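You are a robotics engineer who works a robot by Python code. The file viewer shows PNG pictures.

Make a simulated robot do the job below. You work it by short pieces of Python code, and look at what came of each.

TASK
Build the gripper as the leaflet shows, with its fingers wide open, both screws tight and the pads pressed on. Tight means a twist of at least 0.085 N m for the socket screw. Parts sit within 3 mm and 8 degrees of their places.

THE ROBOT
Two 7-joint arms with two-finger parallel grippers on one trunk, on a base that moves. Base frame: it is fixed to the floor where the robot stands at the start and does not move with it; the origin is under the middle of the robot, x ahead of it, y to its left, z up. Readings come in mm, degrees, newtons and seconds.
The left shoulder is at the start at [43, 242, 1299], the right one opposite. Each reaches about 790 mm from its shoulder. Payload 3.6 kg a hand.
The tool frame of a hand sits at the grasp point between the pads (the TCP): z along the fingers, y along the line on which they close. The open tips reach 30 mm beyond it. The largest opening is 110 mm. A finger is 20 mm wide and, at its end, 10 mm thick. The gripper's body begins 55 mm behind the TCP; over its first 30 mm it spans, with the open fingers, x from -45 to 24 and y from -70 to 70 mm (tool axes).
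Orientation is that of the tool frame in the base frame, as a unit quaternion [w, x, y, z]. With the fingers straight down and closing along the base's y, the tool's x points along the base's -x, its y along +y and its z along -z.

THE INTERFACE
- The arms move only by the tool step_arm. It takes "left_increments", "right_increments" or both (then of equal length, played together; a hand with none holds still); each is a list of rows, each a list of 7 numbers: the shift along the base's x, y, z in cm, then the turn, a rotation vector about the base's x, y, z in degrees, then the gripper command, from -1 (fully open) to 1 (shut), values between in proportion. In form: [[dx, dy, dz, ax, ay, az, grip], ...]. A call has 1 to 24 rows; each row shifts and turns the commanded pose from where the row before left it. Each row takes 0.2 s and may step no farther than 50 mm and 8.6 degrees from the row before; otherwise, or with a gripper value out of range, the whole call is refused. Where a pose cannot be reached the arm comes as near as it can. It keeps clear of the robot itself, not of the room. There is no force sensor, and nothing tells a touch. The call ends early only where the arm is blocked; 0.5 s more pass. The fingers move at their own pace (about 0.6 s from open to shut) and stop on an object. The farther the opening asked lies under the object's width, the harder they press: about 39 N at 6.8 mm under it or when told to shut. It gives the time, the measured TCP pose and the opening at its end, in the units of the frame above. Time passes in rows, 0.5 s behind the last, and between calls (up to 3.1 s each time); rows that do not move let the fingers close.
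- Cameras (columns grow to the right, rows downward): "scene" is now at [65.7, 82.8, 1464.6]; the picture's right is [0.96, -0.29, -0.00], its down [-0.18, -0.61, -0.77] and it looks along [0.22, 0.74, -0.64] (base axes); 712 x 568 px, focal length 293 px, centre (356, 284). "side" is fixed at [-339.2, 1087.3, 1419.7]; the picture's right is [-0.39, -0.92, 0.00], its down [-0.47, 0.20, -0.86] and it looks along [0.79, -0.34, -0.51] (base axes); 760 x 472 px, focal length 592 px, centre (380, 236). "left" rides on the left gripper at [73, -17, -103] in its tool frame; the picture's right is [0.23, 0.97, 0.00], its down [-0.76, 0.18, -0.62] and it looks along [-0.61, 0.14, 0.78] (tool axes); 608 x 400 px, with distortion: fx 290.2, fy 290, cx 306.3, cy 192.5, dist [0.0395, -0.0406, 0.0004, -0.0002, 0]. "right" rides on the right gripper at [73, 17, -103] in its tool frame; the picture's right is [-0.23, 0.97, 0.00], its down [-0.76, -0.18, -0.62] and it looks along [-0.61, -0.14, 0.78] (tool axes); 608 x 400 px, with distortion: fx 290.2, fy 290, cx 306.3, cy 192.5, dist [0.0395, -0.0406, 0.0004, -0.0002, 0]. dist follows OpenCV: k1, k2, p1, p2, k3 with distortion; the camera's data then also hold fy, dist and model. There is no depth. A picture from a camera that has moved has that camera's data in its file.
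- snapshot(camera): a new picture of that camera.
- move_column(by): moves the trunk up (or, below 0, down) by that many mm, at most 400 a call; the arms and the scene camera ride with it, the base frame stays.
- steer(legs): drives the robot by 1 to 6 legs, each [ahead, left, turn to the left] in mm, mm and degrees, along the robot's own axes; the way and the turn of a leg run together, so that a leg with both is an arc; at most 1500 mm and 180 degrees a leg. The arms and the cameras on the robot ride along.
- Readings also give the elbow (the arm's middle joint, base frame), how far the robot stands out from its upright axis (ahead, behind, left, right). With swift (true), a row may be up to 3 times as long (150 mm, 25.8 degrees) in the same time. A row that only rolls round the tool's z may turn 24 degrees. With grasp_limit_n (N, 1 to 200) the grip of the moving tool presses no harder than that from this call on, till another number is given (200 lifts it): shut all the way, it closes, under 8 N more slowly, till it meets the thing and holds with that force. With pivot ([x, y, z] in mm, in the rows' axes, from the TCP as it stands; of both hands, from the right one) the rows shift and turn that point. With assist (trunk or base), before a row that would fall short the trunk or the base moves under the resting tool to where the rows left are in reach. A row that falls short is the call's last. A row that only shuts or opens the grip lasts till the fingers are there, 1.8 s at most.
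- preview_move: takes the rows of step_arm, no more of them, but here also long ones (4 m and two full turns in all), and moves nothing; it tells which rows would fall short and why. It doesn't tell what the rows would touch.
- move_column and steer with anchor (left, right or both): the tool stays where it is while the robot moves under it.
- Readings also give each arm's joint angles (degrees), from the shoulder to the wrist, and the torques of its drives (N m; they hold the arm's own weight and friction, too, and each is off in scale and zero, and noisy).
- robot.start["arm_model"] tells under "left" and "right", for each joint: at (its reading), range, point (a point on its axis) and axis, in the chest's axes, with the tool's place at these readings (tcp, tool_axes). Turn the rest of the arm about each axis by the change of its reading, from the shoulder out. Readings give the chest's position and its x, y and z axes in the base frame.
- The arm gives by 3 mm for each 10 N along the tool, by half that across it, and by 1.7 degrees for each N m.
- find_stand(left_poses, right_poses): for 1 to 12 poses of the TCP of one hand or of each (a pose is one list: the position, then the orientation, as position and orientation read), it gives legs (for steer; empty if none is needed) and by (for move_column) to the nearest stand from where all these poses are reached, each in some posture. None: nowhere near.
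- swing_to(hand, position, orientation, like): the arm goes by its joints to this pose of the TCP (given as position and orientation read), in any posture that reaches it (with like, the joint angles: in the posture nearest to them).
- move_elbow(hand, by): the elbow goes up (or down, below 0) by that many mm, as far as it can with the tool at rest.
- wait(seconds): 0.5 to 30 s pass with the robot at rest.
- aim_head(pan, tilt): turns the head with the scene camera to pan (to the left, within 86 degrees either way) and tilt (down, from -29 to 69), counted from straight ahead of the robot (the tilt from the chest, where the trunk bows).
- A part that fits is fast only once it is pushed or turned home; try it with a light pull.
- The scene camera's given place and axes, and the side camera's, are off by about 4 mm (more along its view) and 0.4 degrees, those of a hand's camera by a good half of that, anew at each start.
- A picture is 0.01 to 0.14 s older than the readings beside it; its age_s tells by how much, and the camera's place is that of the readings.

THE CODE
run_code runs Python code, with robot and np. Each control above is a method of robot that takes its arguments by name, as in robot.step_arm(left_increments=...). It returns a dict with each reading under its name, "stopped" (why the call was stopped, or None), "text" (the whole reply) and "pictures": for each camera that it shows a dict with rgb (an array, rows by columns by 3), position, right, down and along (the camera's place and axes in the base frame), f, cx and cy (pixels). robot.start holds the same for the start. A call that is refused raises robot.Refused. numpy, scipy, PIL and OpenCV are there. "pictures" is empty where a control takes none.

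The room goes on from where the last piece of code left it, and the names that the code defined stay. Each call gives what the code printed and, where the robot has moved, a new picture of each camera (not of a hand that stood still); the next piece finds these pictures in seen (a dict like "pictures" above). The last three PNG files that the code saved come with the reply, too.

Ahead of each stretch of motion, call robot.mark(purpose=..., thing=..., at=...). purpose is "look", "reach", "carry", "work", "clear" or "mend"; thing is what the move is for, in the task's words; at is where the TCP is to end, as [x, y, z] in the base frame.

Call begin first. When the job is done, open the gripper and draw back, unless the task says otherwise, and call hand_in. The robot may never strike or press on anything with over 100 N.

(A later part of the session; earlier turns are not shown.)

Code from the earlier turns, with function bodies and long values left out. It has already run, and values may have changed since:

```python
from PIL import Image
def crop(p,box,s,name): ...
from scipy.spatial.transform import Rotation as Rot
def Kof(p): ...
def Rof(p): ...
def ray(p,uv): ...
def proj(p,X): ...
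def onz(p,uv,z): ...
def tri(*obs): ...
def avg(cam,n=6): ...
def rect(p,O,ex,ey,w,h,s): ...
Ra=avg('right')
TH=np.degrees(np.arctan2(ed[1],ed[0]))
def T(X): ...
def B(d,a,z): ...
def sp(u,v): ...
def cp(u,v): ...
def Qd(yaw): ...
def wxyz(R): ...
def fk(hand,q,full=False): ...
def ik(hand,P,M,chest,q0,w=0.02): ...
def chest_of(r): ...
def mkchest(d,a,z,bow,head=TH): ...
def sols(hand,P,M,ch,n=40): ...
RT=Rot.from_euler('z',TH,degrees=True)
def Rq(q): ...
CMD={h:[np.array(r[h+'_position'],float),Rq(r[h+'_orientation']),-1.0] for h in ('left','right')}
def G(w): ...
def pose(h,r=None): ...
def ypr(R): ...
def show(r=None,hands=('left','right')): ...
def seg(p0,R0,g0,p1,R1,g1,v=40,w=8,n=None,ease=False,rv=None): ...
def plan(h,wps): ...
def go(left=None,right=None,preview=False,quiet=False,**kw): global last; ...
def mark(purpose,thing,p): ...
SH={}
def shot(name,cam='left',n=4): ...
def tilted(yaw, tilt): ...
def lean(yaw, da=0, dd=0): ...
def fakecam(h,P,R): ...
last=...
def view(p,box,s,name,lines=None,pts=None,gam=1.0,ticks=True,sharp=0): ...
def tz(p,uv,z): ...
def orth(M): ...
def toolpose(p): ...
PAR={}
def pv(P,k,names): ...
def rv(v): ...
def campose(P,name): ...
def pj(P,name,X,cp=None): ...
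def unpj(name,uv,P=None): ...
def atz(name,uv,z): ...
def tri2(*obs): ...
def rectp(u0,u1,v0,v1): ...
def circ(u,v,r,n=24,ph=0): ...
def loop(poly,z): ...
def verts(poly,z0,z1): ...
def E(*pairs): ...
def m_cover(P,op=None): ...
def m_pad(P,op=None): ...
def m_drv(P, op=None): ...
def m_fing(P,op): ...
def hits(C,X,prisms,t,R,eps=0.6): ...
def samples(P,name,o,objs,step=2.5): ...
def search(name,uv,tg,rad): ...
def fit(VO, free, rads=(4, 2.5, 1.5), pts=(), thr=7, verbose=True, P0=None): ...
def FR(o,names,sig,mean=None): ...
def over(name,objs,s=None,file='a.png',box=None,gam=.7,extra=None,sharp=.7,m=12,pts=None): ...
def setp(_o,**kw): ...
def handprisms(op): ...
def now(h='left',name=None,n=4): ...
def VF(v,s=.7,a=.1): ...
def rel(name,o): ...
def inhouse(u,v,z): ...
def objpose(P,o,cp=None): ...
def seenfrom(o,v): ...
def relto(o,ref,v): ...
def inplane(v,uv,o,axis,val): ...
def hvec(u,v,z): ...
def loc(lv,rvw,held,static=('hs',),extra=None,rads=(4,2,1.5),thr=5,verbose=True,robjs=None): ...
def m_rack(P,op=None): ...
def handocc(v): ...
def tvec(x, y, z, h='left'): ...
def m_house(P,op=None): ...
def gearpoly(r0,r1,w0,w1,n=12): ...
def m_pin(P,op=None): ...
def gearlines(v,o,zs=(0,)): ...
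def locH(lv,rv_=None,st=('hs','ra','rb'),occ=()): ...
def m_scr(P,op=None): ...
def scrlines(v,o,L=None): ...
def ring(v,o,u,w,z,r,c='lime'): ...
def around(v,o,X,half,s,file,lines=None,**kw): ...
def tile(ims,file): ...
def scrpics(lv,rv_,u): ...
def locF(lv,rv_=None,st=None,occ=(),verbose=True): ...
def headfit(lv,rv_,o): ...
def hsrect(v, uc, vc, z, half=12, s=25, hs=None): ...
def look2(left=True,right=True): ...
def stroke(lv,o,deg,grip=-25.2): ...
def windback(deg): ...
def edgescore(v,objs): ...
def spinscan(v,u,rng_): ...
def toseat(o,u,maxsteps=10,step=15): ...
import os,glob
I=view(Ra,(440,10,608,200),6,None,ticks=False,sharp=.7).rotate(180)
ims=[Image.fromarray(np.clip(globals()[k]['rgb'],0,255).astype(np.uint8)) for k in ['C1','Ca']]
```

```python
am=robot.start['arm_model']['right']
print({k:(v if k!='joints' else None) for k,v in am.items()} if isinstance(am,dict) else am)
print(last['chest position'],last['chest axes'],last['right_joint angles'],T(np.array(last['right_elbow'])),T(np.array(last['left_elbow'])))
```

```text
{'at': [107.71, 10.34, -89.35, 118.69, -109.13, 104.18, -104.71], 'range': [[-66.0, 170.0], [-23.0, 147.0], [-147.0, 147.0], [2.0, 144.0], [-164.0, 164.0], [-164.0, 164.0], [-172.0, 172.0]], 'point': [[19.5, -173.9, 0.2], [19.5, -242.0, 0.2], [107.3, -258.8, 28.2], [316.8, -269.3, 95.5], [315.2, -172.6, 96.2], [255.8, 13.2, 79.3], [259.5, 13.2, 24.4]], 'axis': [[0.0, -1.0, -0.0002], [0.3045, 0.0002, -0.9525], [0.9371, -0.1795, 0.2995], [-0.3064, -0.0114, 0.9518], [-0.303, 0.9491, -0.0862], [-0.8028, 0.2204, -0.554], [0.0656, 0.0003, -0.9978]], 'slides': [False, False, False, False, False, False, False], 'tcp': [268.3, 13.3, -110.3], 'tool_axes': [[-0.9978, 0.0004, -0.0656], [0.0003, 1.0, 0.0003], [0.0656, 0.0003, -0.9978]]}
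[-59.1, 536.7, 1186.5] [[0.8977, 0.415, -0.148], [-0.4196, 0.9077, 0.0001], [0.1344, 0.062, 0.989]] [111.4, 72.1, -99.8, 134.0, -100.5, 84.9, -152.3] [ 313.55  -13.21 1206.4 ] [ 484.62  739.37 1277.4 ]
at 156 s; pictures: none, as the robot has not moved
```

```python
ch=chest_of(last);q0=np.array(last['right_joint angles'])
def dirlean(yaw,phi,t): # fingers lean by t toward table direction phi
    return lean(yaw,t*np.sin(np.radians(phi)),t*np.cos(np.radians(phi)))
def boxpts(x0,x1,y0,y1,z0,z1,n=9):
    g=np.stack(np.meshgrid(np.linspace(x0,x1,n),np.linspace(y0,y1,n),np.linspace(z0,z1,n)),-1).reshape(-1,3);return g
def handpts(h,op):
    s=1 if h=='right' else -1
    cyl=np.array([[50*np.cos(a),50*np.sin(a),z] for a in np.arange(0,6.28,.3) for z in np.arange(-240,-84,12)])
    return {'fing':np.r_[boxpts(-10,10,op/2,op/2+10,9,30,4),boxpts(-10,10,-op/2-10,-op/2,9,30,4),boxpts(-10,10,op/2,op/2+16,-55,9,5),boxpts(-10,10,-op/2-16,-op/2,-55,9,5)],
      'body':boxpts(-45,24,-70,70,-85,-55),'wrist':cyl,'cam':boxpts(55,98,s*17-22,s*17+22,-135,-85,6)}
def sweepclear(P,axis,ztcp):
    r=np.hypot(P[:,0]-axis[0],P[:,1]-axis[1]);z=P[:,2]-ztcp;d=[]
    for R_,z0,z1 in((27,-30,55),(83,55,85),(106,85,135),(55,135,260)):
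        d.append(np.hypot(np.maximum(r-R_,0),np.maximum(np.maximum(z0-z,z-z1),0)))
    return np.min(d)
def check(p,R,op,q0=q0):
    M=(RT.inv()*R).as_matrix();hp={k:v@M.T+p for k,v in handpts('right',op).items()}
    q,e=ik('right',B(*p),R.as_matrix(),ch,q0);_,_,pts,_=fk('right',q,True);el=T(ch[1].T@pts[3]+ch[0])
    print(' q',q.round(),'e %.1f'%e,'elbow',el.round(),{k:(round(sweepclear(v,inhouse(-32,0,0),950)),round(sweepclear(v,inhouse(32,0,0),950)),round(v[:,2].min()-860)) for k,v in hp.items()})
hy=PAR['hs.rz']
for name,yaw,t,v,z in(('under',90,48,-60,-8),('under',90,55,-56,-6),('top',-90,70,-58,-6),('top',-90,62,-62,-8)):
    print(name,t)
    for s in (-150,0,120):
        qq=q0.copy();qq[6]=s;check(inhouse(0,v,z),dirlean(yaw+hy,90+hy,t),90,qq)
for yaw,phi,t in((8,70,50),(20,70,50),(30,60,50),(-10,80,60)):
    R=dirlean(yaw,phi,t);f=(RT.inv()*R).apply([0,0,1]);print('block',yaw,phi,t);check(inhouse(-50,-54,-22)-28*f,R,0)
```

```text
under 48
 q [ 116.   37. -145.  115. -162.  -10. -116.] e 0.7 elbow [ 444.   99. 1238.] {'fing': (26, 26, 16), 'body': (15, 15, 62), 'wrist': (18, 18, 71), 'cam': (115, 117, 28)}
 q [ 74.  53. -89. 115. -96.  42. 133.] e 0.0 elbow [ 382.   41. 1096.] {'fing': (26, 26, 16), 'body': (15, 15, 62), 'wrist': (18, 18, 71), 'cam': (115, 117, 28)}
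 q [ 78.  53. -94. 115. -93.  39. 133.] e 0.0 elbow [ 386.   41. 1106.] {'fing': (26, 26, 16), 'body': (15, 15, 62), 'wrist': (18, 18, 71), 'cam': (115, 117, 28)}
under 55
 q [ 113.   39. -145.  113. -137.  -17. -141.] e 0.0 elbow [ 442.   92. 1225.] {'fing': (20, 20, 20), 'body': (21, 21, 57), 'wrist': (26, 26, 60), 'cam': (121, 123, 14)}
 q [  97.   50. -122.  113.  -45.   17.  102.] e 0.0 elbow [ 411.   52. 1164.] {'fing': (20, 20, 20), 'body': (21, 21, 57), 'wrist': (26, 26, 60), 'cam': (121, 123, 14)}
 q [ 72.  54. -90. 113. -83.  34. 123.] e 0.0 elbow [ 376.   38. 1092.] {'fing': (20, 20, 20), 'body': (21, 21, 57), 'wrist': (26, 26, 60), 'cam': (121, 123, 14)}
top 70
 q [ 66.  55. -90. 108. -42.  30. -99.] e 0.0 elbow [ 360.   33. 1075.] {'fing': (15, 15, 26), 'body': (61, 61, 22), 'wrist': (54, 55, 32), 'cam': (8, 8, 126)}
 q [ 47.  53. -66. 108. -67.  40. -85.] e 0.0 elbow [ 331.   40. 1028.] {'fing': (15, 15, 26), 'body': (61, 61, 22), 'wrist': (54, 55, 32), 'cam': (8, 8, 126)}
 q [  90.   51. -121.  108. -162.  -26.   56.] e 0.0 elbow [ 400.   45. 1136.] {'fing': (15, 15, 26), 'body': (61, 61, 22), 'wrist': (54, 55, 32), 'cam': (8, 8, 126)}
top 62
 q [ 76.  56. -98. 111. -55.  27. -82.] e 0.0 elbow [ 374.   33. 1102.] {'fing': (22, 22, 21), 'body': (56, 56, 30), 'wrist': (45, 45, 45), 'cam': (0, 0, 132)}
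 q [ 59.  55. -78. 111. -74.  36. -72.] e 0.0 elbow [ 351.   33. 1061.] {'fing': (22, 22, 21), 'body': (56, 56, 30), 'wrist': (45, 45, 45), 'cam': (0, 0, 132)}
 q [ 101.   48. -131.  111. -162.  -20.   58.] e 0.0 elbow [ 415.   56. 1173.] {'fing': (22, 22, 21), 'body': (56, 56, 30), 'wrist': (45, 45, 45), 'cam': (0, 0, 132)}
block 8 70 50
 q [  66.   62.  -90.  134. -137.   36. -118.] e 0.0 elbow [ 336.   11. 1092.] {'fing': (29, 65, 18), 'body': (0, 18, 27), 'wrist': (30, 50, 71), 'cam': (80, 118, 64)}
block 20 70 50
 q [  69.   62.  -93.  134. -138.   35. -128.] e 0.0 elbow [ 339.   11. 1097.] {'fing': (28, 66, 17), 'body': (0, 25, 30), 'wrist': (31, 51, 71), 'cam': (93, 130, 51)}
block 30 60 50
 q [  65.   61.  -91.  138. -162.   43. -126.] e 0.0 elbow [ 336.   13. 1085.] {'fing': (29, 67, 18), 'body': (2, 45, 40), 'wrist': (30, 55, 71), 'cam': (108, 148, 35)}
block -10 80 60
 q [  70.   63.  -97.  125.  -85.   19. -140.] e 0.0 elbow [ 334.    7. 1102.] {'fing': (32, 63, 20), 'body': (16, 24, 10), 'wrist': (52, 67, 48), 'cam': (71, 102, 82)}
at 156 s; pictures: none, as the robot has not moved
```

```python
from scipy.spatial.transform import Slerp
def sl(R0,R1,f): return Slerp([0,1],Rot.concatenate([R0,R1]))([f])[0]
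qL=np.array(last['left_joint angles'])
def checkL(p,R,op):
    M=(RT.inv()*R).as_matrix();hp={k:v@M.T+p for k,v in handpts('left',op).items()}
    q,e=ik('left',B(*p),R.as_matrix(),ch,qL);_,_,pts,_=fk('left',q,True);el=T(ch[1].T@pts[3]+ch[0])
    print(' q',q.round(),'e %.1f'%e,'elbow',el.round(),{k:(round(sweepclear(v,inhouse(-32,0,0),950)),round(sweepclear(v,inhouse(32,0,0),950)),round(v[:,2].min()-860)) for k,v in hp.items()})
for t,v,z in((70,68,-3),(73,68,-2),(76,68,-1),(73,72,-2)):
    print(t,v,z);checkL(inhouse(0,v,z),dirlean(90+hy,-90+hy,t),80)
RH=dirlean(90+hy,-90+hy,73);R0_=CMD['left'][1];print(np.degrees((RH*R0_.inv()).magnitude()))
p0=T(CMD['left'][0]);pre=inhouse(0,104,12);print(pre)
wpL=[dict(p=(p0[0],p0[1],p0[2]+24),n=1),dict(p=(p0[0]+2,p0[1]+8,1003),R=sl(R0_,RH,.08),g=G(30),n=1),dict(p=(535,565,1008),R=sl(R0_,RH,.37),g=G(70),n=3),dict(p=(552,595,975),R=sl(R0_,RH,.7),g=G(98),n=4),dict(p=tuple(pre),R=RH,n=4)]
go(left=wpL+[dict(p=tuple(inhouse(0,70,-2)),n=2)],preview=True)
q=qL.copy();pp,RR=CMD['left'][:2]
for w in wpL:
    pp=B(*w['p']);RR=w.get('R',RR);q,e=ik('left',pp,RR.as_matrix(),ch,q);print(q.round(),round(e,1))
# right hand above the screws
for yaw in (60,40,20):
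    q,e=ik('right',B(*inhouse(-32,0,39)),Qd(TH+yaw).as_matrix(),ch,q0);print(yaw,q.round(),e)
```

```text
70 68 -3
 q [ 66.  43. -85.  98. 149. -43. 105.] e 0.0 elbow [ 394.  947. 1053.] {'fing': (16, 16, 29), 'body': (62, 62, 25), 'wrist': (61, 61, 35), 'cam': (13, 10, 129)}
73 68 -2
 q [ 63.  42. -82.  97. 152. -44. 102.] e 0.0 elbow [ 388.  946. 1042.] {'fing': (14, 14, 31), 'body': (64, 64, 23), 'wrist': (65, 65, 30), 'cam': (19, 16, 127)}
76 68 -1
 q [ 60.  42. -79.  96. 155. -46. 100.] e 0.0 elbow [ 383.  944. 1032.] {'fing': (12, 12, 34), 'body': (66, 66, 20), 'wrist': (70, 70, 26), 'cam': (25, 23, 124)}
73 72 -2
 q [ 63.  43. -82.  97. 153. -45. 102.] e 0.0 elbow [ 387.  948. 1043.] {'fing': (17, 17, 31), 'body': (66, 66, 23), 'wrist': (68, 68, 30), 'cam': (23, 20, 127)}
84.57407528306781
[554.19 586.17 923.53]
15 rows; every row is in reach
[ 121.    2. -116.  102.  130.  -73.  148.] 0.0
[ 122.    8. -114.  104.  133.  -72.  146.] 0.0
[ 113.   33. -110.  109.  136.  -64.  135.] 0.0
[  95.   47. -102.  105.  147.  -54.  116.] 0.0
[ 69.  48. -88.  98. 162. -47.  97.] 0.0
60 [ 117.   13. -118.  110. -100.   73. -170.] 0.04768176404433089
40 [ 107.   17. -107.  110. -113.   88. -154.] 0.00693268207695285
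20 [ 105.   18. -106.  110. -115.   90. -135.] 0.007026616004563348
at 156 s; pictures: scene, side
```

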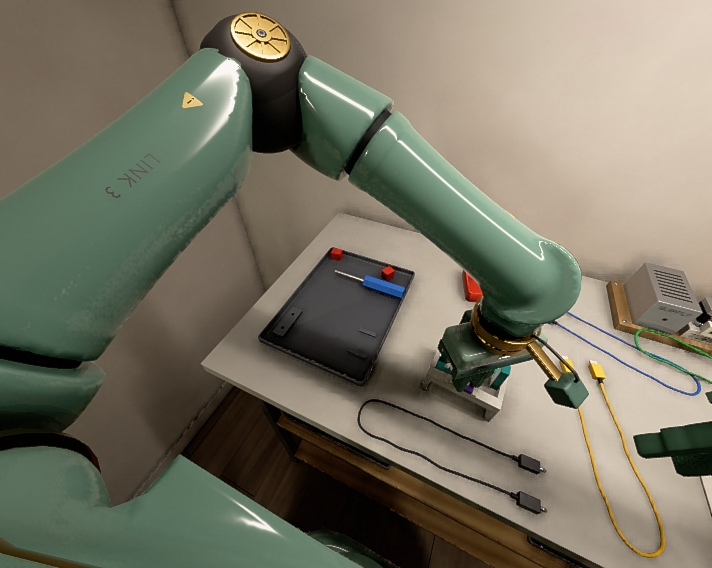

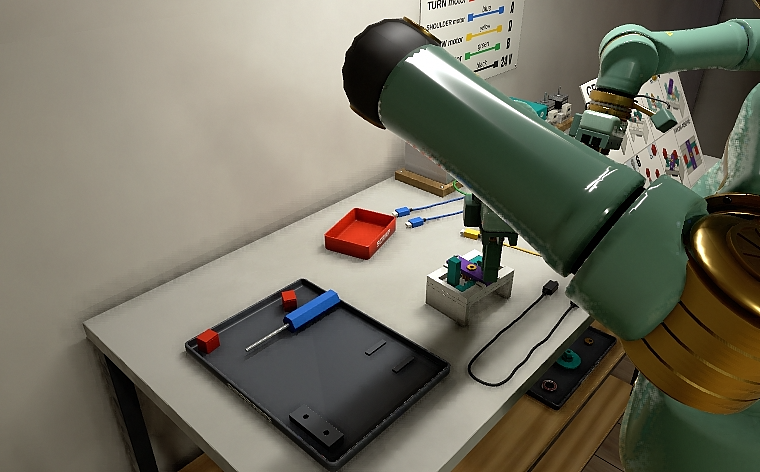

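```python
def armpts(h,q,ch):
    P,M,pts,ax=fk(h,q,True);A=ch[1].T;return pts@A.T+ch[0],ax@A.T,A@P+ch[0]
def pjraw(p,X):
    M=np.array([p['right'],p['down'],p['along']]);c=(np.atleast_2d(X)-np.array(p['position']))@M.T
    return np.c_[c[:,0]/c[:,2]*p['f']+p['cx'],c[:,1]/c[:,2]*p['f']+p['cy']],c[:,2]
sc=seen['scene'];pts,ax,P=armpts('left',qL,ch);W=pts[5]
L=[(pjraw(sc,np.array([pts[1],pts[3],W,P]))[0],'red'),(pjraw(sc,np.array([W,W+80*ax[5]]))[0],'yellow'),(pjraw(sc,np.array([W,W-80*ax[5]]))[0],'cyan')]
uv,zz=pjraw(sc,W);
for r in (50,75): L.append((uv+r*sc['f']/zz[0]*np.c_[np.cos(np.linspace(0,6.29,40)),np.sin(np.linspace(0,6.29,40))],'magenta'))
view(sc,(300,120,680,440),3,'a.png',lines=L)
q,e=ik('left',B(*inhouse(0,70,-2)),RH.as_matrix(),ch,qL);pts,ax,P=armpts('left',q,ch);print(T(pts[5]),T(ax[4]),T(ax[5]),T(ax[6]),T(pts[3]))
```

```text
[566.85 733.34 965.09] [-0.55  0.8   0.22] [-0.16  0.25  0.96] [0.08 0.95 0.29] [ 387.67  946.98 1042.62]
at 156 s; pictures: a.png
```

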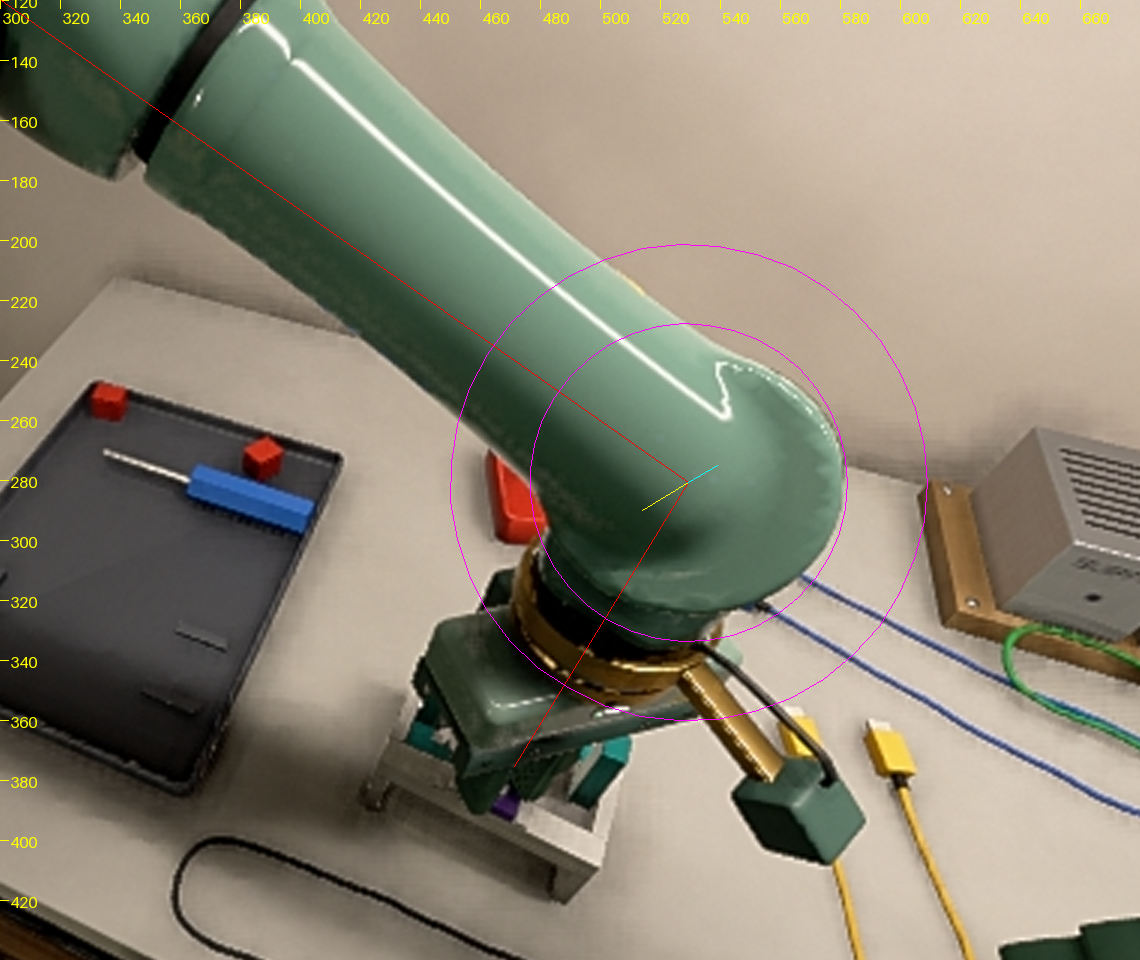

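```python
mark('reach','housing',tuple(inhouse(0,70,-2)))
go(left=wpL)
a,b=look2()
locF(a,b)
print('housing in hand',rel(a,'hs'))
cp=campose(PAR,a);t,R=objpose(PAR,'hs');print('tcp in housing',R.T@(cp[2]-t))
over(a,['hs','cg','ra','rb'],file='a.png')
```

```text
left T [553.76 584.39 923.2 ] yaw,tilt [ 86.03  -4.86 -54.57] err [-0.43 -1.79 -0.33] [-0.09  0.3  -0.06] open 98.3 
   q [65.3, 48.0, -81.5, 99.8, 156.0, -48.2, 103.2] tau [12.96, 2.32, 6.61, 2.36, 0.51, 0.2, 0.07]
t 159.9 stopped None
L64 tool [554.47 583.24 922.7 ] [ 86.16  -4.93 -54.57] cam-cmd [ 0.28 -2.93 -0.83] [ 0.03  0.37 -0.11] open 98.3
R64 tool [ 475.06  289.98 1025.03] [ 7.56  0.06 19.44] cam-cmd [ 0.06 -0.02  0.03] [-0.17 -0.07  0.03] open 36.3
L64/hs:235:0.17 L64/ra:47:0.36 L64/rb:116:1.13 L64/cg:102:0.53 R64/hs:163:0.20 R64/ra:54:0.27 R64/rb:60:0.88 R64/cg:100:0.42
  hs x=545.44(0.65) y=482.12(0.64) rz=-4.91(0.07)
  L64 x=0.05(0.65) y=-0.07(0.64) z=0.51(0.11) rx=0.03(0.04) ry=0.08(0.05) rz=-0.01(0.07)
  R64 x=-0.06(0.65) y=0.10(0.64) z=-1.38(0.38) rx=-0.03(0.06) ry=0.04(0.07) rz=0.01(0.07)
housing in hand (array([ -18.53,    0.04, -100.43]), array([ 56.24, -56.98, -76.66]))
tcp in housing [  0.39 101.45  11.68]
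at 160 s; pictures: scene, left, side, a.png
```

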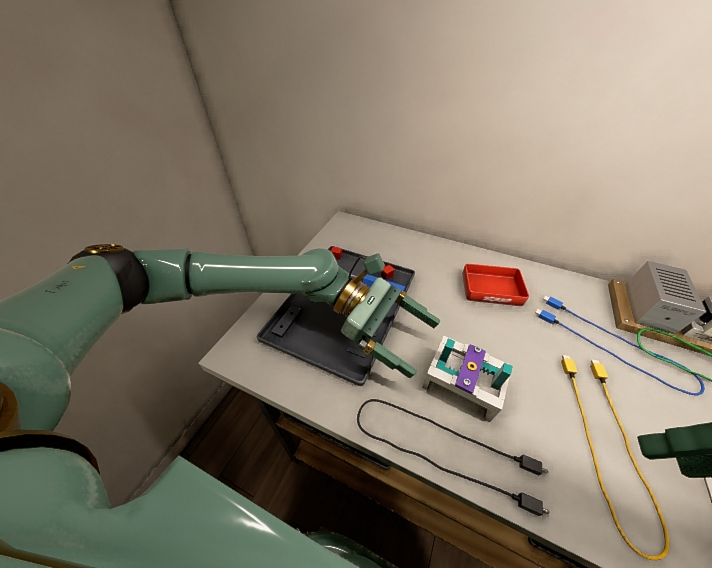

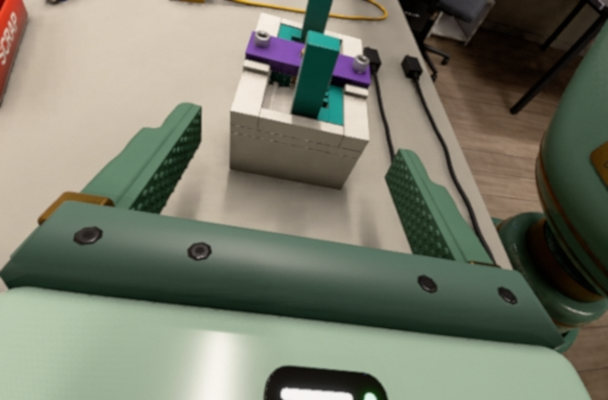

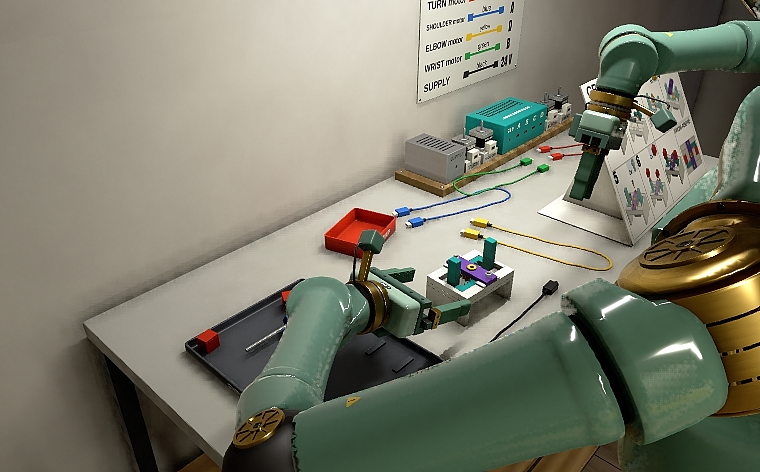

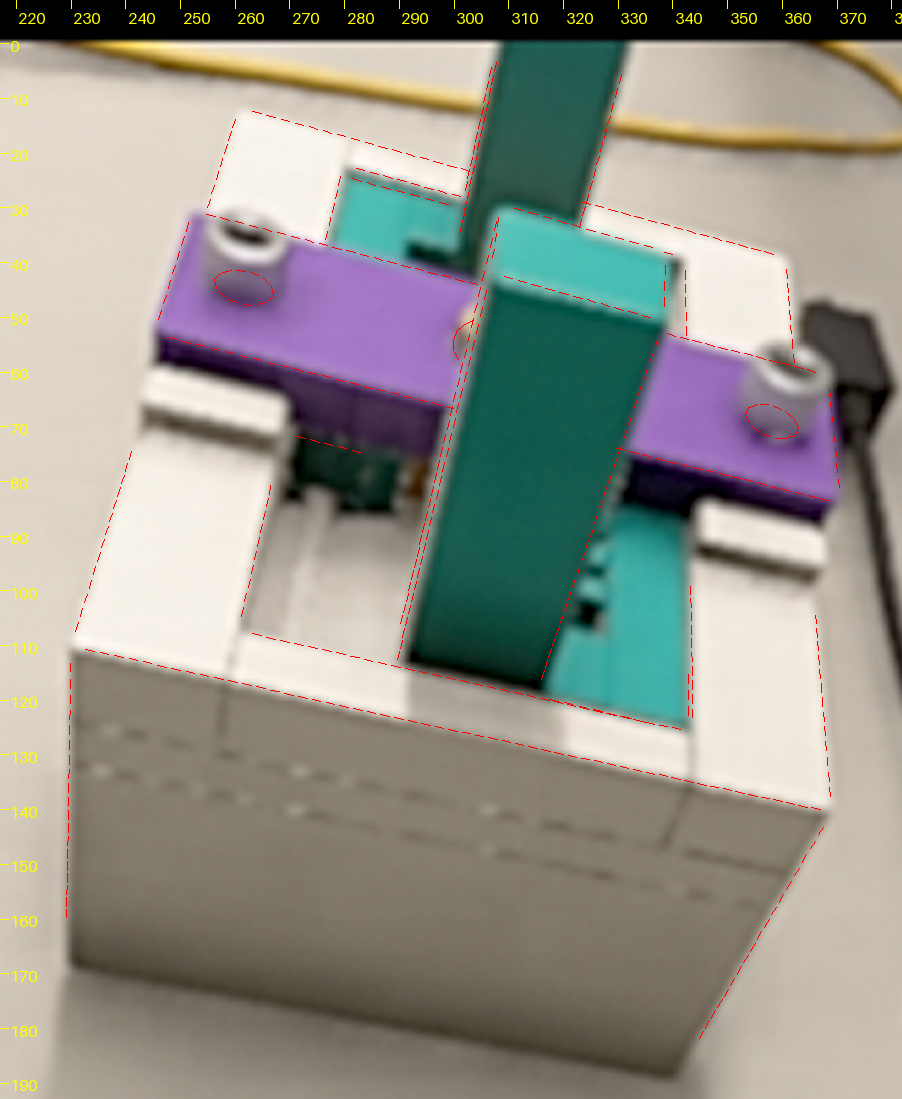

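```python
go(left=[dict(dp=hvec(-.3,-16,-8.5),g=G(92),n=1),dict(dp=hvec(0,-16.5,-5),n=1),dict(g=1,n=1)],grasp_limit_n=22)
a,b=look2()
locF(a,b)
cp=campose(PAR,a);t,R=objpose(PAR,'hs');print('tcp in housing',R.T@(cp[2]-t))
tgt=inhouse(-32.1,0,56);RR0=CMD['right'][1];RR1=Qd(TH+30)
wpR=[dict(p=(500,420,1015),R=sl(RR0,RR1,.7),g=G(20),n=4),dict(p=(tgt[0]-2,tgt[1]-10,998),R=RR1,g=G(18),n=2),dict(p=tuple(tgt),n=2)]
go(right=wpR,preview=True)
```

```text
left T [551.91 553.07 910.2 ] yaw,tilt [ 85.14  -4.94 -54.54] err [ 0.81 -0.75  0.17] [ 0.06  0.12 -0.21] open 80.0 
   q [58.7, 42.7, -74.9, 98.8, 145.4, -47.6, 109.4] tau [11.96, 1.53, 5.32, 2.54, 0.25, 0.04, 0.08]
t 161.8 stopped None
L65 tool [551.35 552.02 908.5 ] [ 85.15  -4.76 -54.52] cam-cmd [ 0.24 -1.8  -1.53] [ 0.22  0.02 -0.04] open 80.0
R65 tool [ 475.02  289.89 1025.04] [ 7.56  0.06 19.44] cam-cmd [ 0.02 -0.11  0.04] [-0.16 -0.07  0.03] open 36.3
L65/hs:266:0.21 L65/ra:51:0.32 L65/rb:148:1.27 L65/cg:115:0.71 R65/hs:155:0.18 R65/ra:55:0.33 R65/rb:59:0.61 R65/cg:97:0.47
  hs x=545.30(0.64) y=482.28(0.64) rz=-4.65(0.07)
  L65 x=-0.21(0.65) y=-0.09(0.64) z=-0.03(0.09) rx=-0.05(0.03) ry=0.11(0.04) rz=-0.01(0.07)
  R65 x=0.22(0.65) y=0.08(0.64) z=-1.50(0.38) rx=-0.04(0.06) ry=0.01(0.07) rz=-0.00(0.06)
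tcp in housing [ 0.17 69.9  -3.05]
8 rows; every row is in reach
at 162 s; pictures: scene, left, side
```

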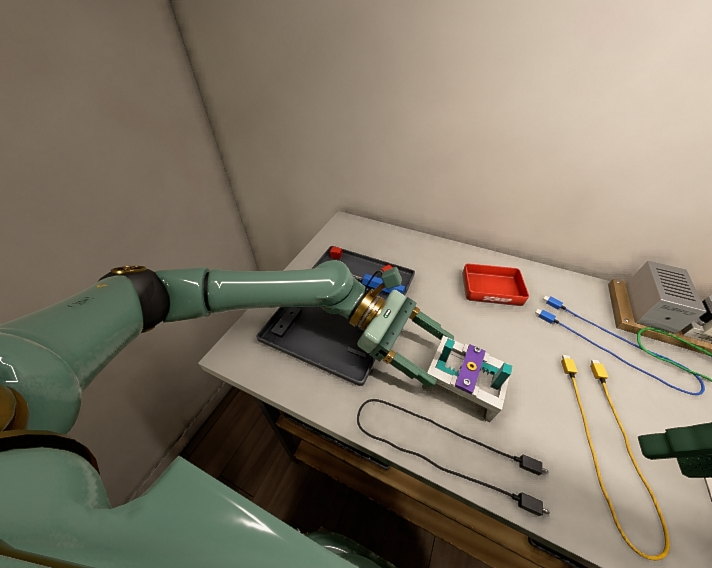

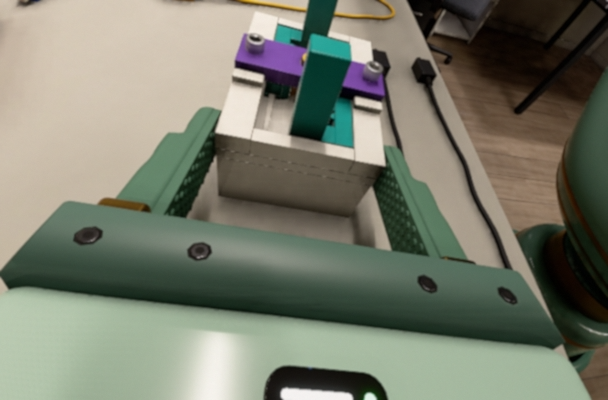

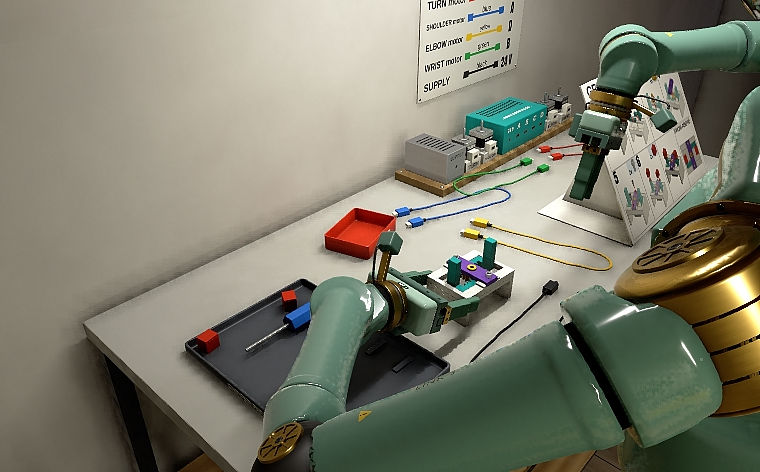

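```python
mark('reach','second socket screw',tuple(inhouse(-32.1,0,40)))
go(right=wpR,grasp_limit_n=22)
a,b=look2()
locF(a,b)
print('sb in right hand',rel(b,'sb'))
def twopics(a,b,o,file='a.png'):
    tile([around(a,o,(0,0,0),30,12,None,scrlines(a,o,1),gam=.7,sharp=.7),around(b,o,(0,0,-3),30,12,None,scrlines(b,o,1),gam=.6,sharp=.7)],file)
twopics(a,b,'sb')
```

```text
right T [514.52 484.6  966.8 ] yaw,tilt [29.8  0.   0. ] err [ 1.21 -0.28 -0.73] [ 0.   0.  -0.2] open 17.8 
   q [109.2, 18.3, -104.6, 111.5, -111.6, 90.6, -144.8] tau [19.74, 2.06, 6.46, 0.06, -0.22, 0.06, -0.14]
t 164.0 stopped None
L66 tool [551.   552.37 908.54] [ 85.11  -4.79 -54.51] cam-cmd [-0.11 -1.45 -1.49] [ 0.26  0.01 -0.07] open 80.0
R66 tool [514.69 484.41 967.2 ] [29.73  0.03 -0.09] cam-cmd [ 1.39 -0.47 -0.33] [-0.09 -0.03 -0.27] open 17.8
L66/hs:264:0.23 L66/ra:53:0.32 L66/rb:138:1.03 L66/cg:112:0.74 R66/hs:156:0.36 R66/ra:88:0.57 R66/rb:4:0.45 R66/cg:59:0.68
  hs x=545.38(0.63) y=483.34(0.63) rz=-4.69(0.07)
  L66 x=0.26(0.63) y=0.58(0.63) z=-0.08(0.09) rx=-0.03(0.04) ry=0.05(0.05) rz=-0.01(0.07)
  R66 x=-0.27(0.63) y=-0.63(0.63) z=0.11(0.17) rx=0.15(0.07) ry=-0.01(0.07) rz=0.01(0.07)
sb in right hand (array([  0.14,   2.4 , -40.56]), array([ -0.04,   0.05, -34.43]))
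at 164 s; pictures: scene, right, side, a.png
```

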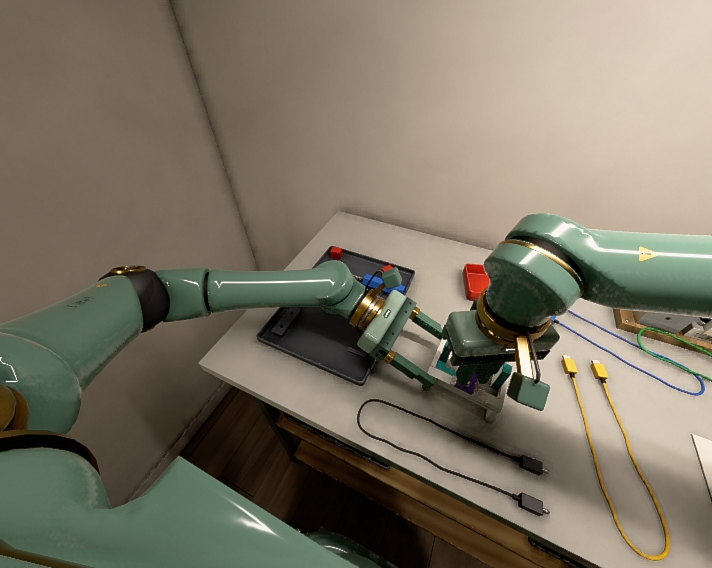

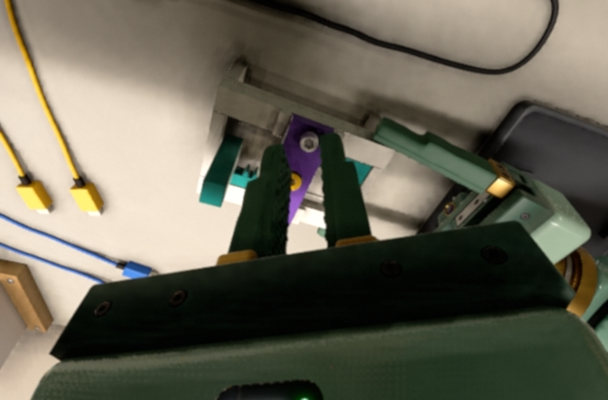

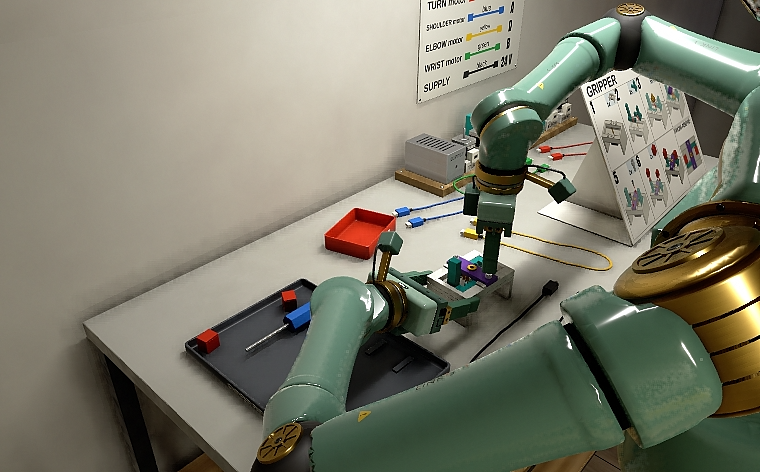

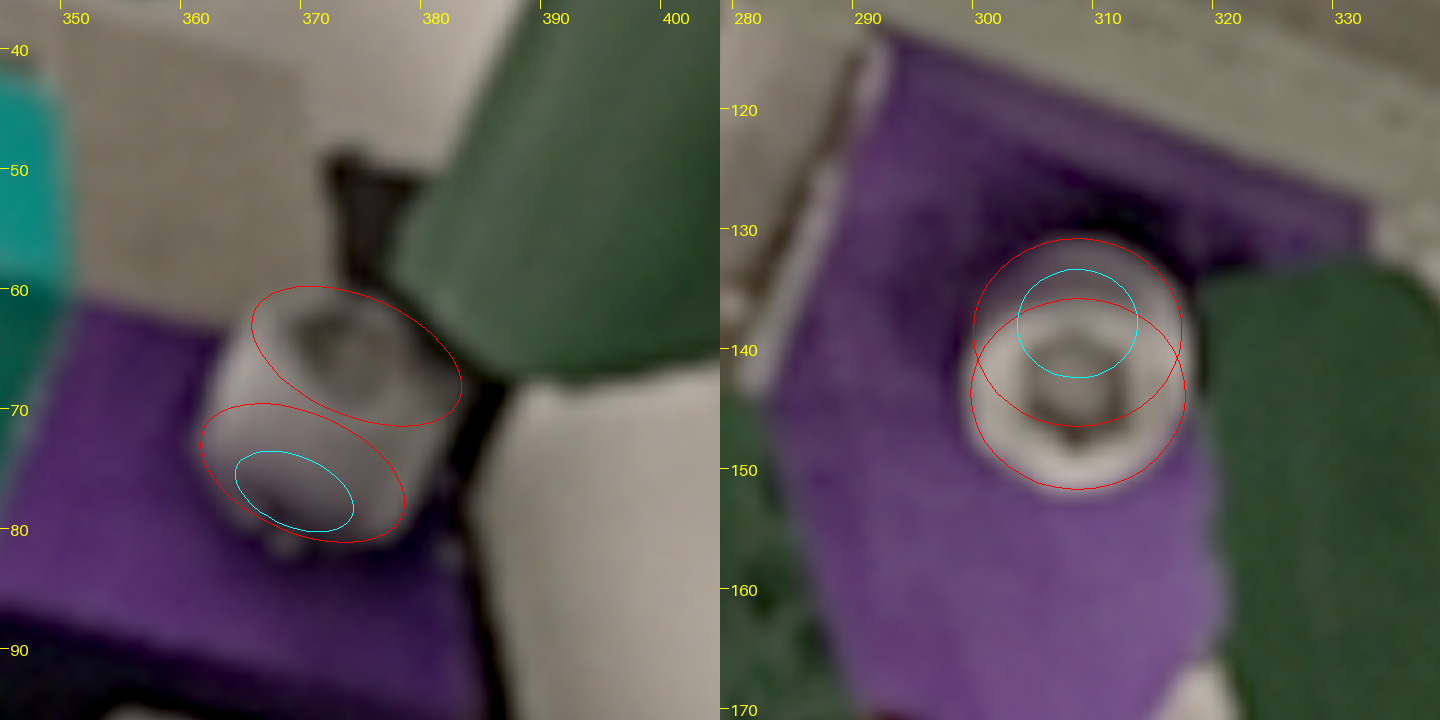

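```python
go(right=[dict(dp=tvec(.1,2.2,-7,'right'),n=1),dict(dp=(0,0,-8.3),n=1)])
a,b=look2()
locF(a,b)
print('sb in right hand',rel(b,'sb'))
twopics(a,b,'sb')
```

```text
right T [511.88 485.79 951.5 ] yaw,tilt [29.7  -0.01  0.11] err [-0.42 -1.04 -0.73] [ 0.1   0.05 -0.3 ] open 17.8 
   q [107.5, 17.7, -105.8, 111.4, -113.2, 89.2, -143.4] tau [19.69, 1.47, 6.52, -0.43, -0.21, 0.12, -0.17]
t 165.0 stopped None
L67 tool [551.   552.37 908.54] [ 85.09  -4.79 -54.51] cam-cmd [-0.11 -1.45 -1.49] [ 0.26  0.01 -0.07] open 80.0
R67 tool [513.13 484.74 952.5 ] [29.72  0.01 -0.04] cam-cmd [ 0.84 -2.09  0.27] [-0.04 -0.01 -0.28] open 17.8
L67/hs:247:0.23 L67/ra:53:0.35 L67/rb:132:1.01 L67/cg:94:0.77 R67/hs:170:0.36 R67/ra:99:0.48 R67/rb:3:0.36 R67/cg:55:0.99
  hs x=545.48(0.63) y=482.92(0.63) rz=-4.69(0.07)
  L67 x=0.36(0.63) y=0.15(0.63) z=-0.07(0.08) rx=-0.03(0.04) ry=0.05(0.05) rz=-0.02(0.07)
  R67 x=-0.37(0.63) y=-0.13(0.63) z=-1.39(0.15) rx=0.16(0.06) ry=-0.00(0.07) rz=0.03(0.07)
sb in right hand (array([  1.06,   0.42, -24.36]), array([ -0.12,   0.04, -34.43]))
at 165 s; pictures: scene, right, side, a.png
```

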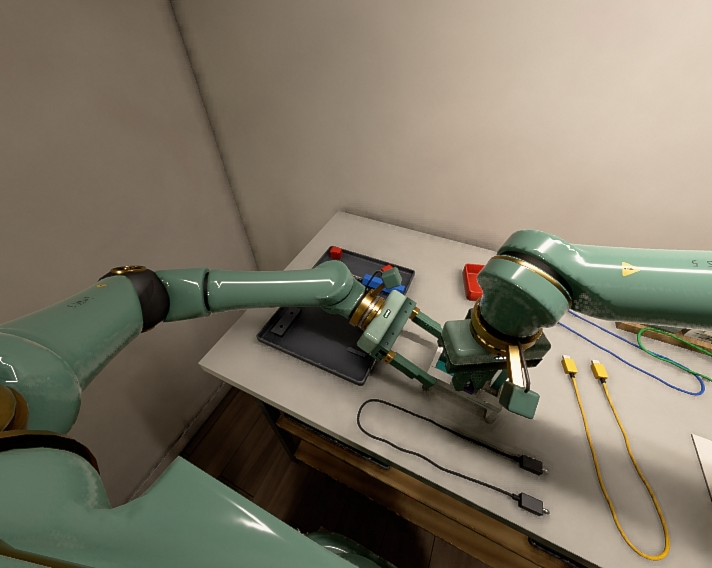

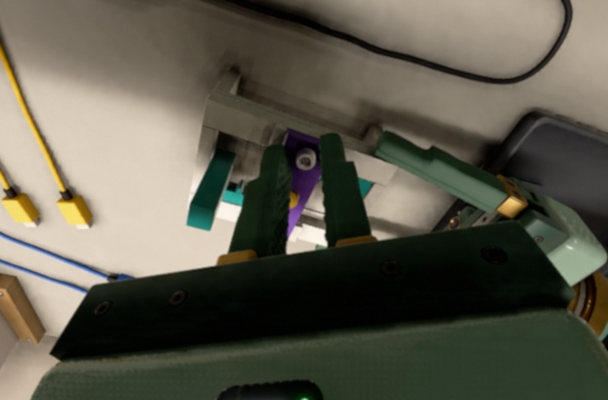

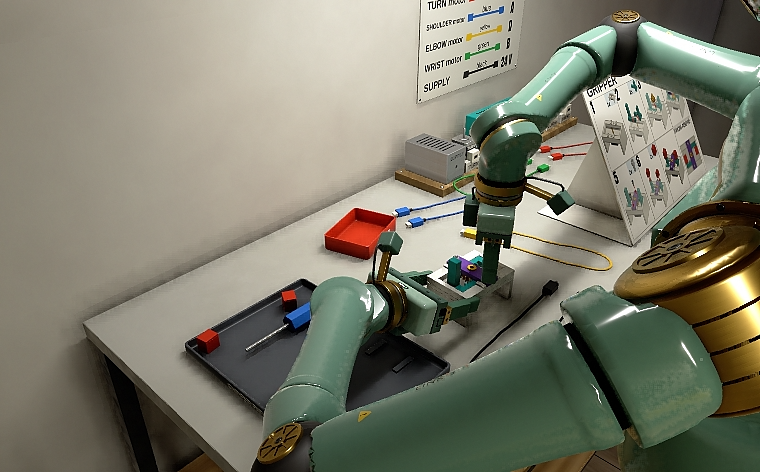

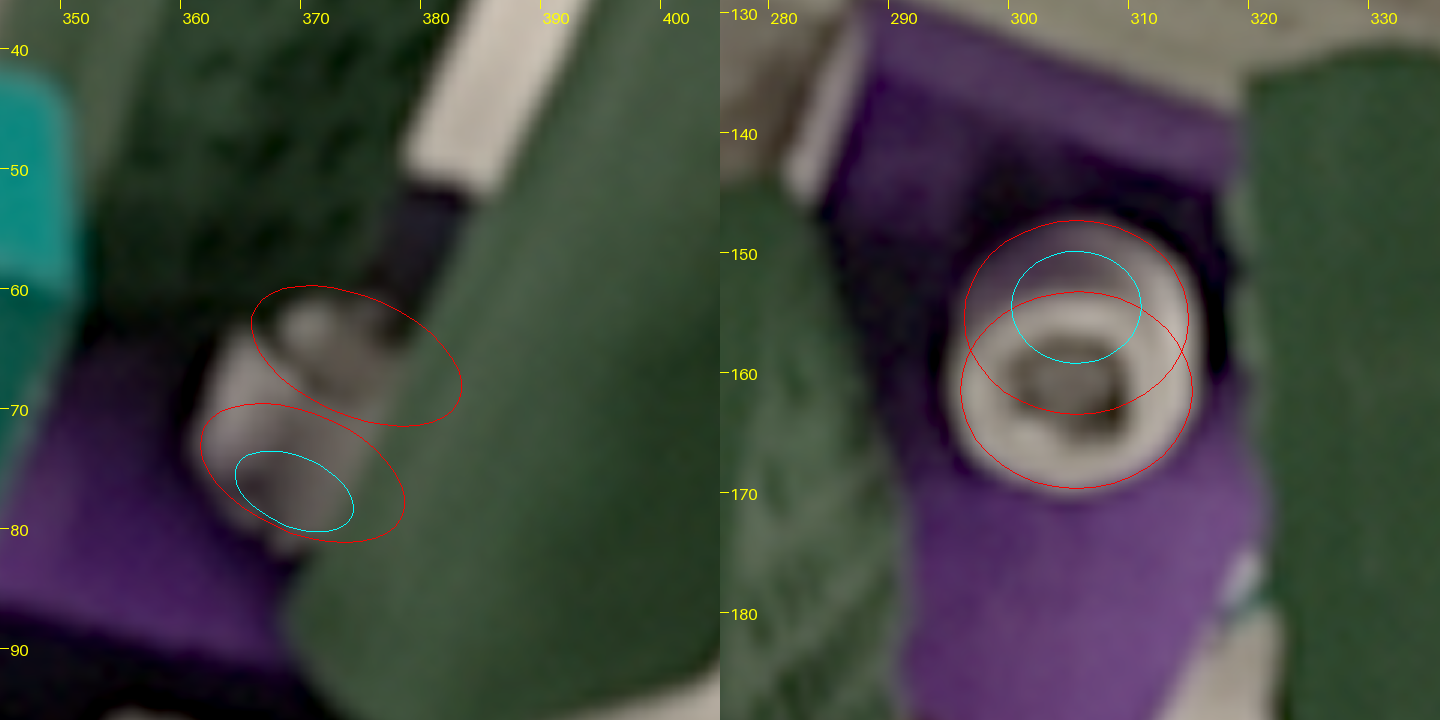

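```python
mark('work','second socket screw',tuple(inhouse(-32.1,0,39.5)))
go(right=[dict(dp=tvec(.8,.3,.4,'right'),n=1),dict(g=1,n=1)])
go(right=[dict(roll=-137,n=6),dict(dp=(0,0,-.7),roll=-6,n=1),dict(roll=-137,n=6)])
PAR['sb.z']-=280/360
a,b=look2()
locF(a,b)
print('sb in right hand',rel(b,'sb'))
twopics(a,b,'sb')
```

```text
right T [512.24 487.82 952.3 ] yaw,tilt [29.7  -0.11 -0.01] err [-0.59  0.33 -0.33] [-0.05  0.1  -0.3 ] open 8.7 
   q [107.6, 17.5, -105.7, 110.9, -112.9, 89.3, -143.7] tau [18.1, 1.5, 6.14, -0.34, -0.23, -0.05, -0.12]
t 165.8 stopped None
right T [512.87 487.75 951.2 ] yaw,tilt [109.9   0.    0. ] err [ 0.04  0.26 -0.73] [ 0.   0.  -0.1] open 8.5 
   q [82.7, 18.7, -79.7, 111.2, -146.1, 124.3, 117.2] tau [18.43, 0.78, 6.27, 2.28, -0.12, 0.15, -0.14]
t 168.9 stopped None
L68 tool [551.06 552.59 908.49] [ 85.06  -4.83 -54.51] cam-cmd [-0.05 -1.23 -1.54] [ 0.22  0.02 -0.11] open 80.0
R68 tool [513.77 485.6  952.52] [109.78   0.16   0.18] cam-cmd [ 0.93 -1.89  0.59] [ 0.18 -0.15 -0.22] open 8.5
L68/hs:250:0.20 L68/ra:51:0.52 L68/rb:140:1.03 L68/cg:80:0.82 R68/hs:266:0.28 R68/ra:108:0.69 R68/rb:51:0.78 R68/cg:140:0.44
  hs x=545.30(0.63) y=482.85(0.63) rz=-4.87(0.06)
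  L68 x=0.32(0.63) y=-0.10(0.63) z=0.01(0.08) rx=-0.04(0.03) ry=0.06(0.05) rz=-0.12(0.06)
  R68 x=-0.31(0.63) y=0.10(0.63) z=-1.48(0.10) rx=0.11(0.05) ry=0.11(0.05) rz=0.13(0.06)
sb in right hand (array([ -0.19,   0.25, -25.06]), array([  -0.17,    0.32, -114.77]))
at 169 s; pictures: scene, right, side, a.png
```

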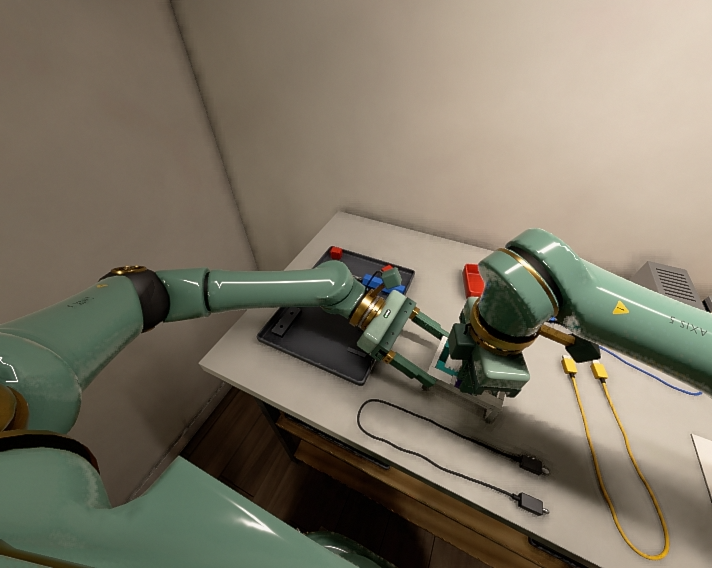

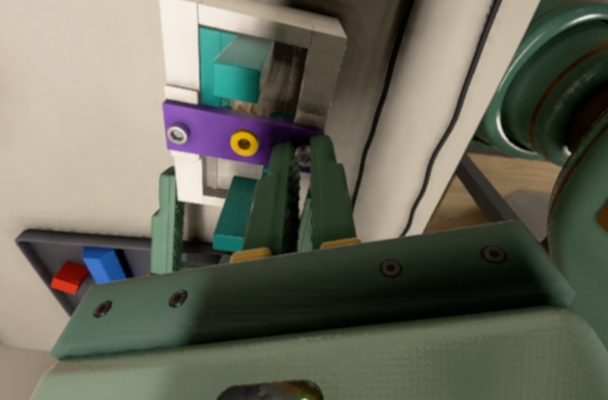

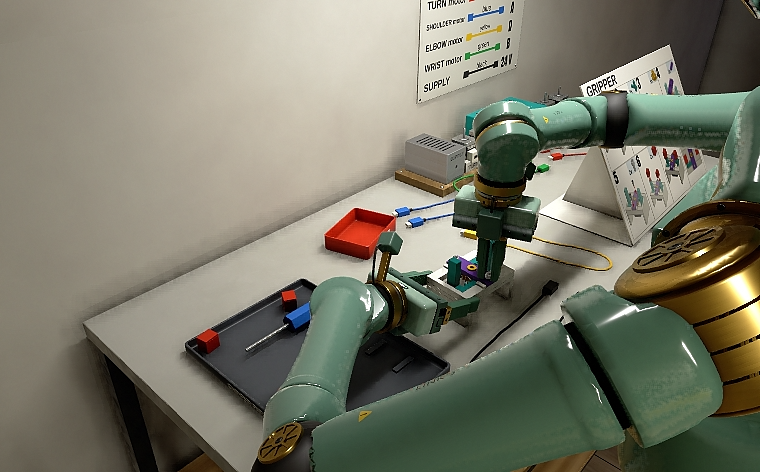

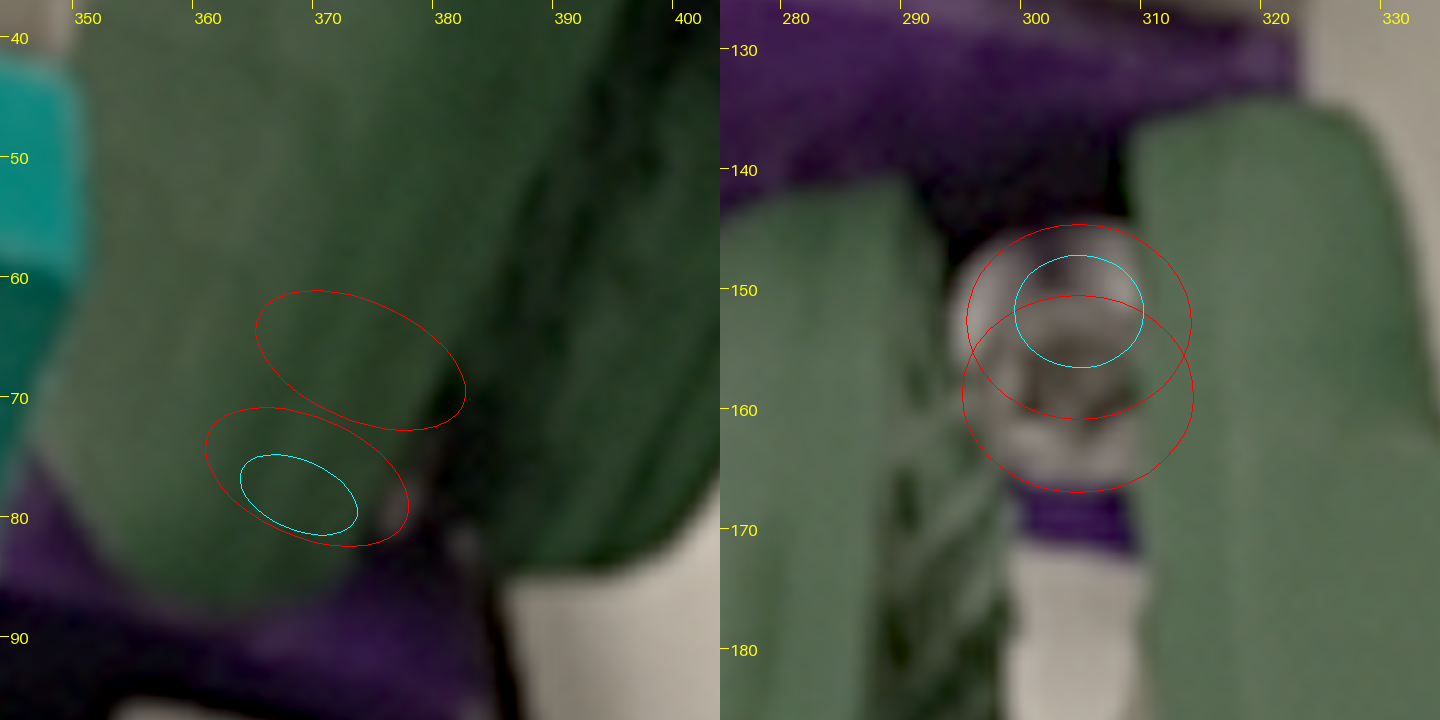

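```python
go(right=[dict(dp=(0,0,.6),g=G(17),n=2),dict(roll=270,n=12)])
a,b=look2()
locF(a,b,verbose=False)
print('sb in right hand',rel(b,'sb'))
twopics(a,b,'sb')
for i in range(4):
    r=robot.snapshot(camera='right');print([k for k in r.keys()][:40] if i==0 else '',r.get('t'),r.get('right_joint torques'))
```

```text
right T [512.29 487.68 952.5 ] yaw,tilt [20.26 -0.11  0.  ] err [-0.54  0.19 -0.03] [-0.04  0.11  0.26] open 17.3 
   q [113.0, 15.9, -110.9, 111.4, -106.7, 82.5, -131.7] tau [19.39, 1.13, 6.53, -0.72, -0.13, 0.26, -0.16]
t 172.2 stopped None
L69 tool [551.08 552.46 908.51] [ 85.1   -4.79 -54.52] cam-cmd [-0.03 -1.36 -1.52] [ 0.21  0.01 -0.07] open 80.0
R69 tool [512.32 487.03 951.73] [20.25  0.03 -0.09] cam-cmd [-0.51 -0.46 -0.8 ] [-0.09 -0.03  0.25] open 17.3
sb in right hand (array([  0.61,  -0.91, -26.38]), array([ -0.02,   0.04, -24.83]))
['stopped', 'text', 'taken', 'pictures'] None None
 None None
 None None
 None None
at 172 s; pictures: scene, right, side, a.png
```

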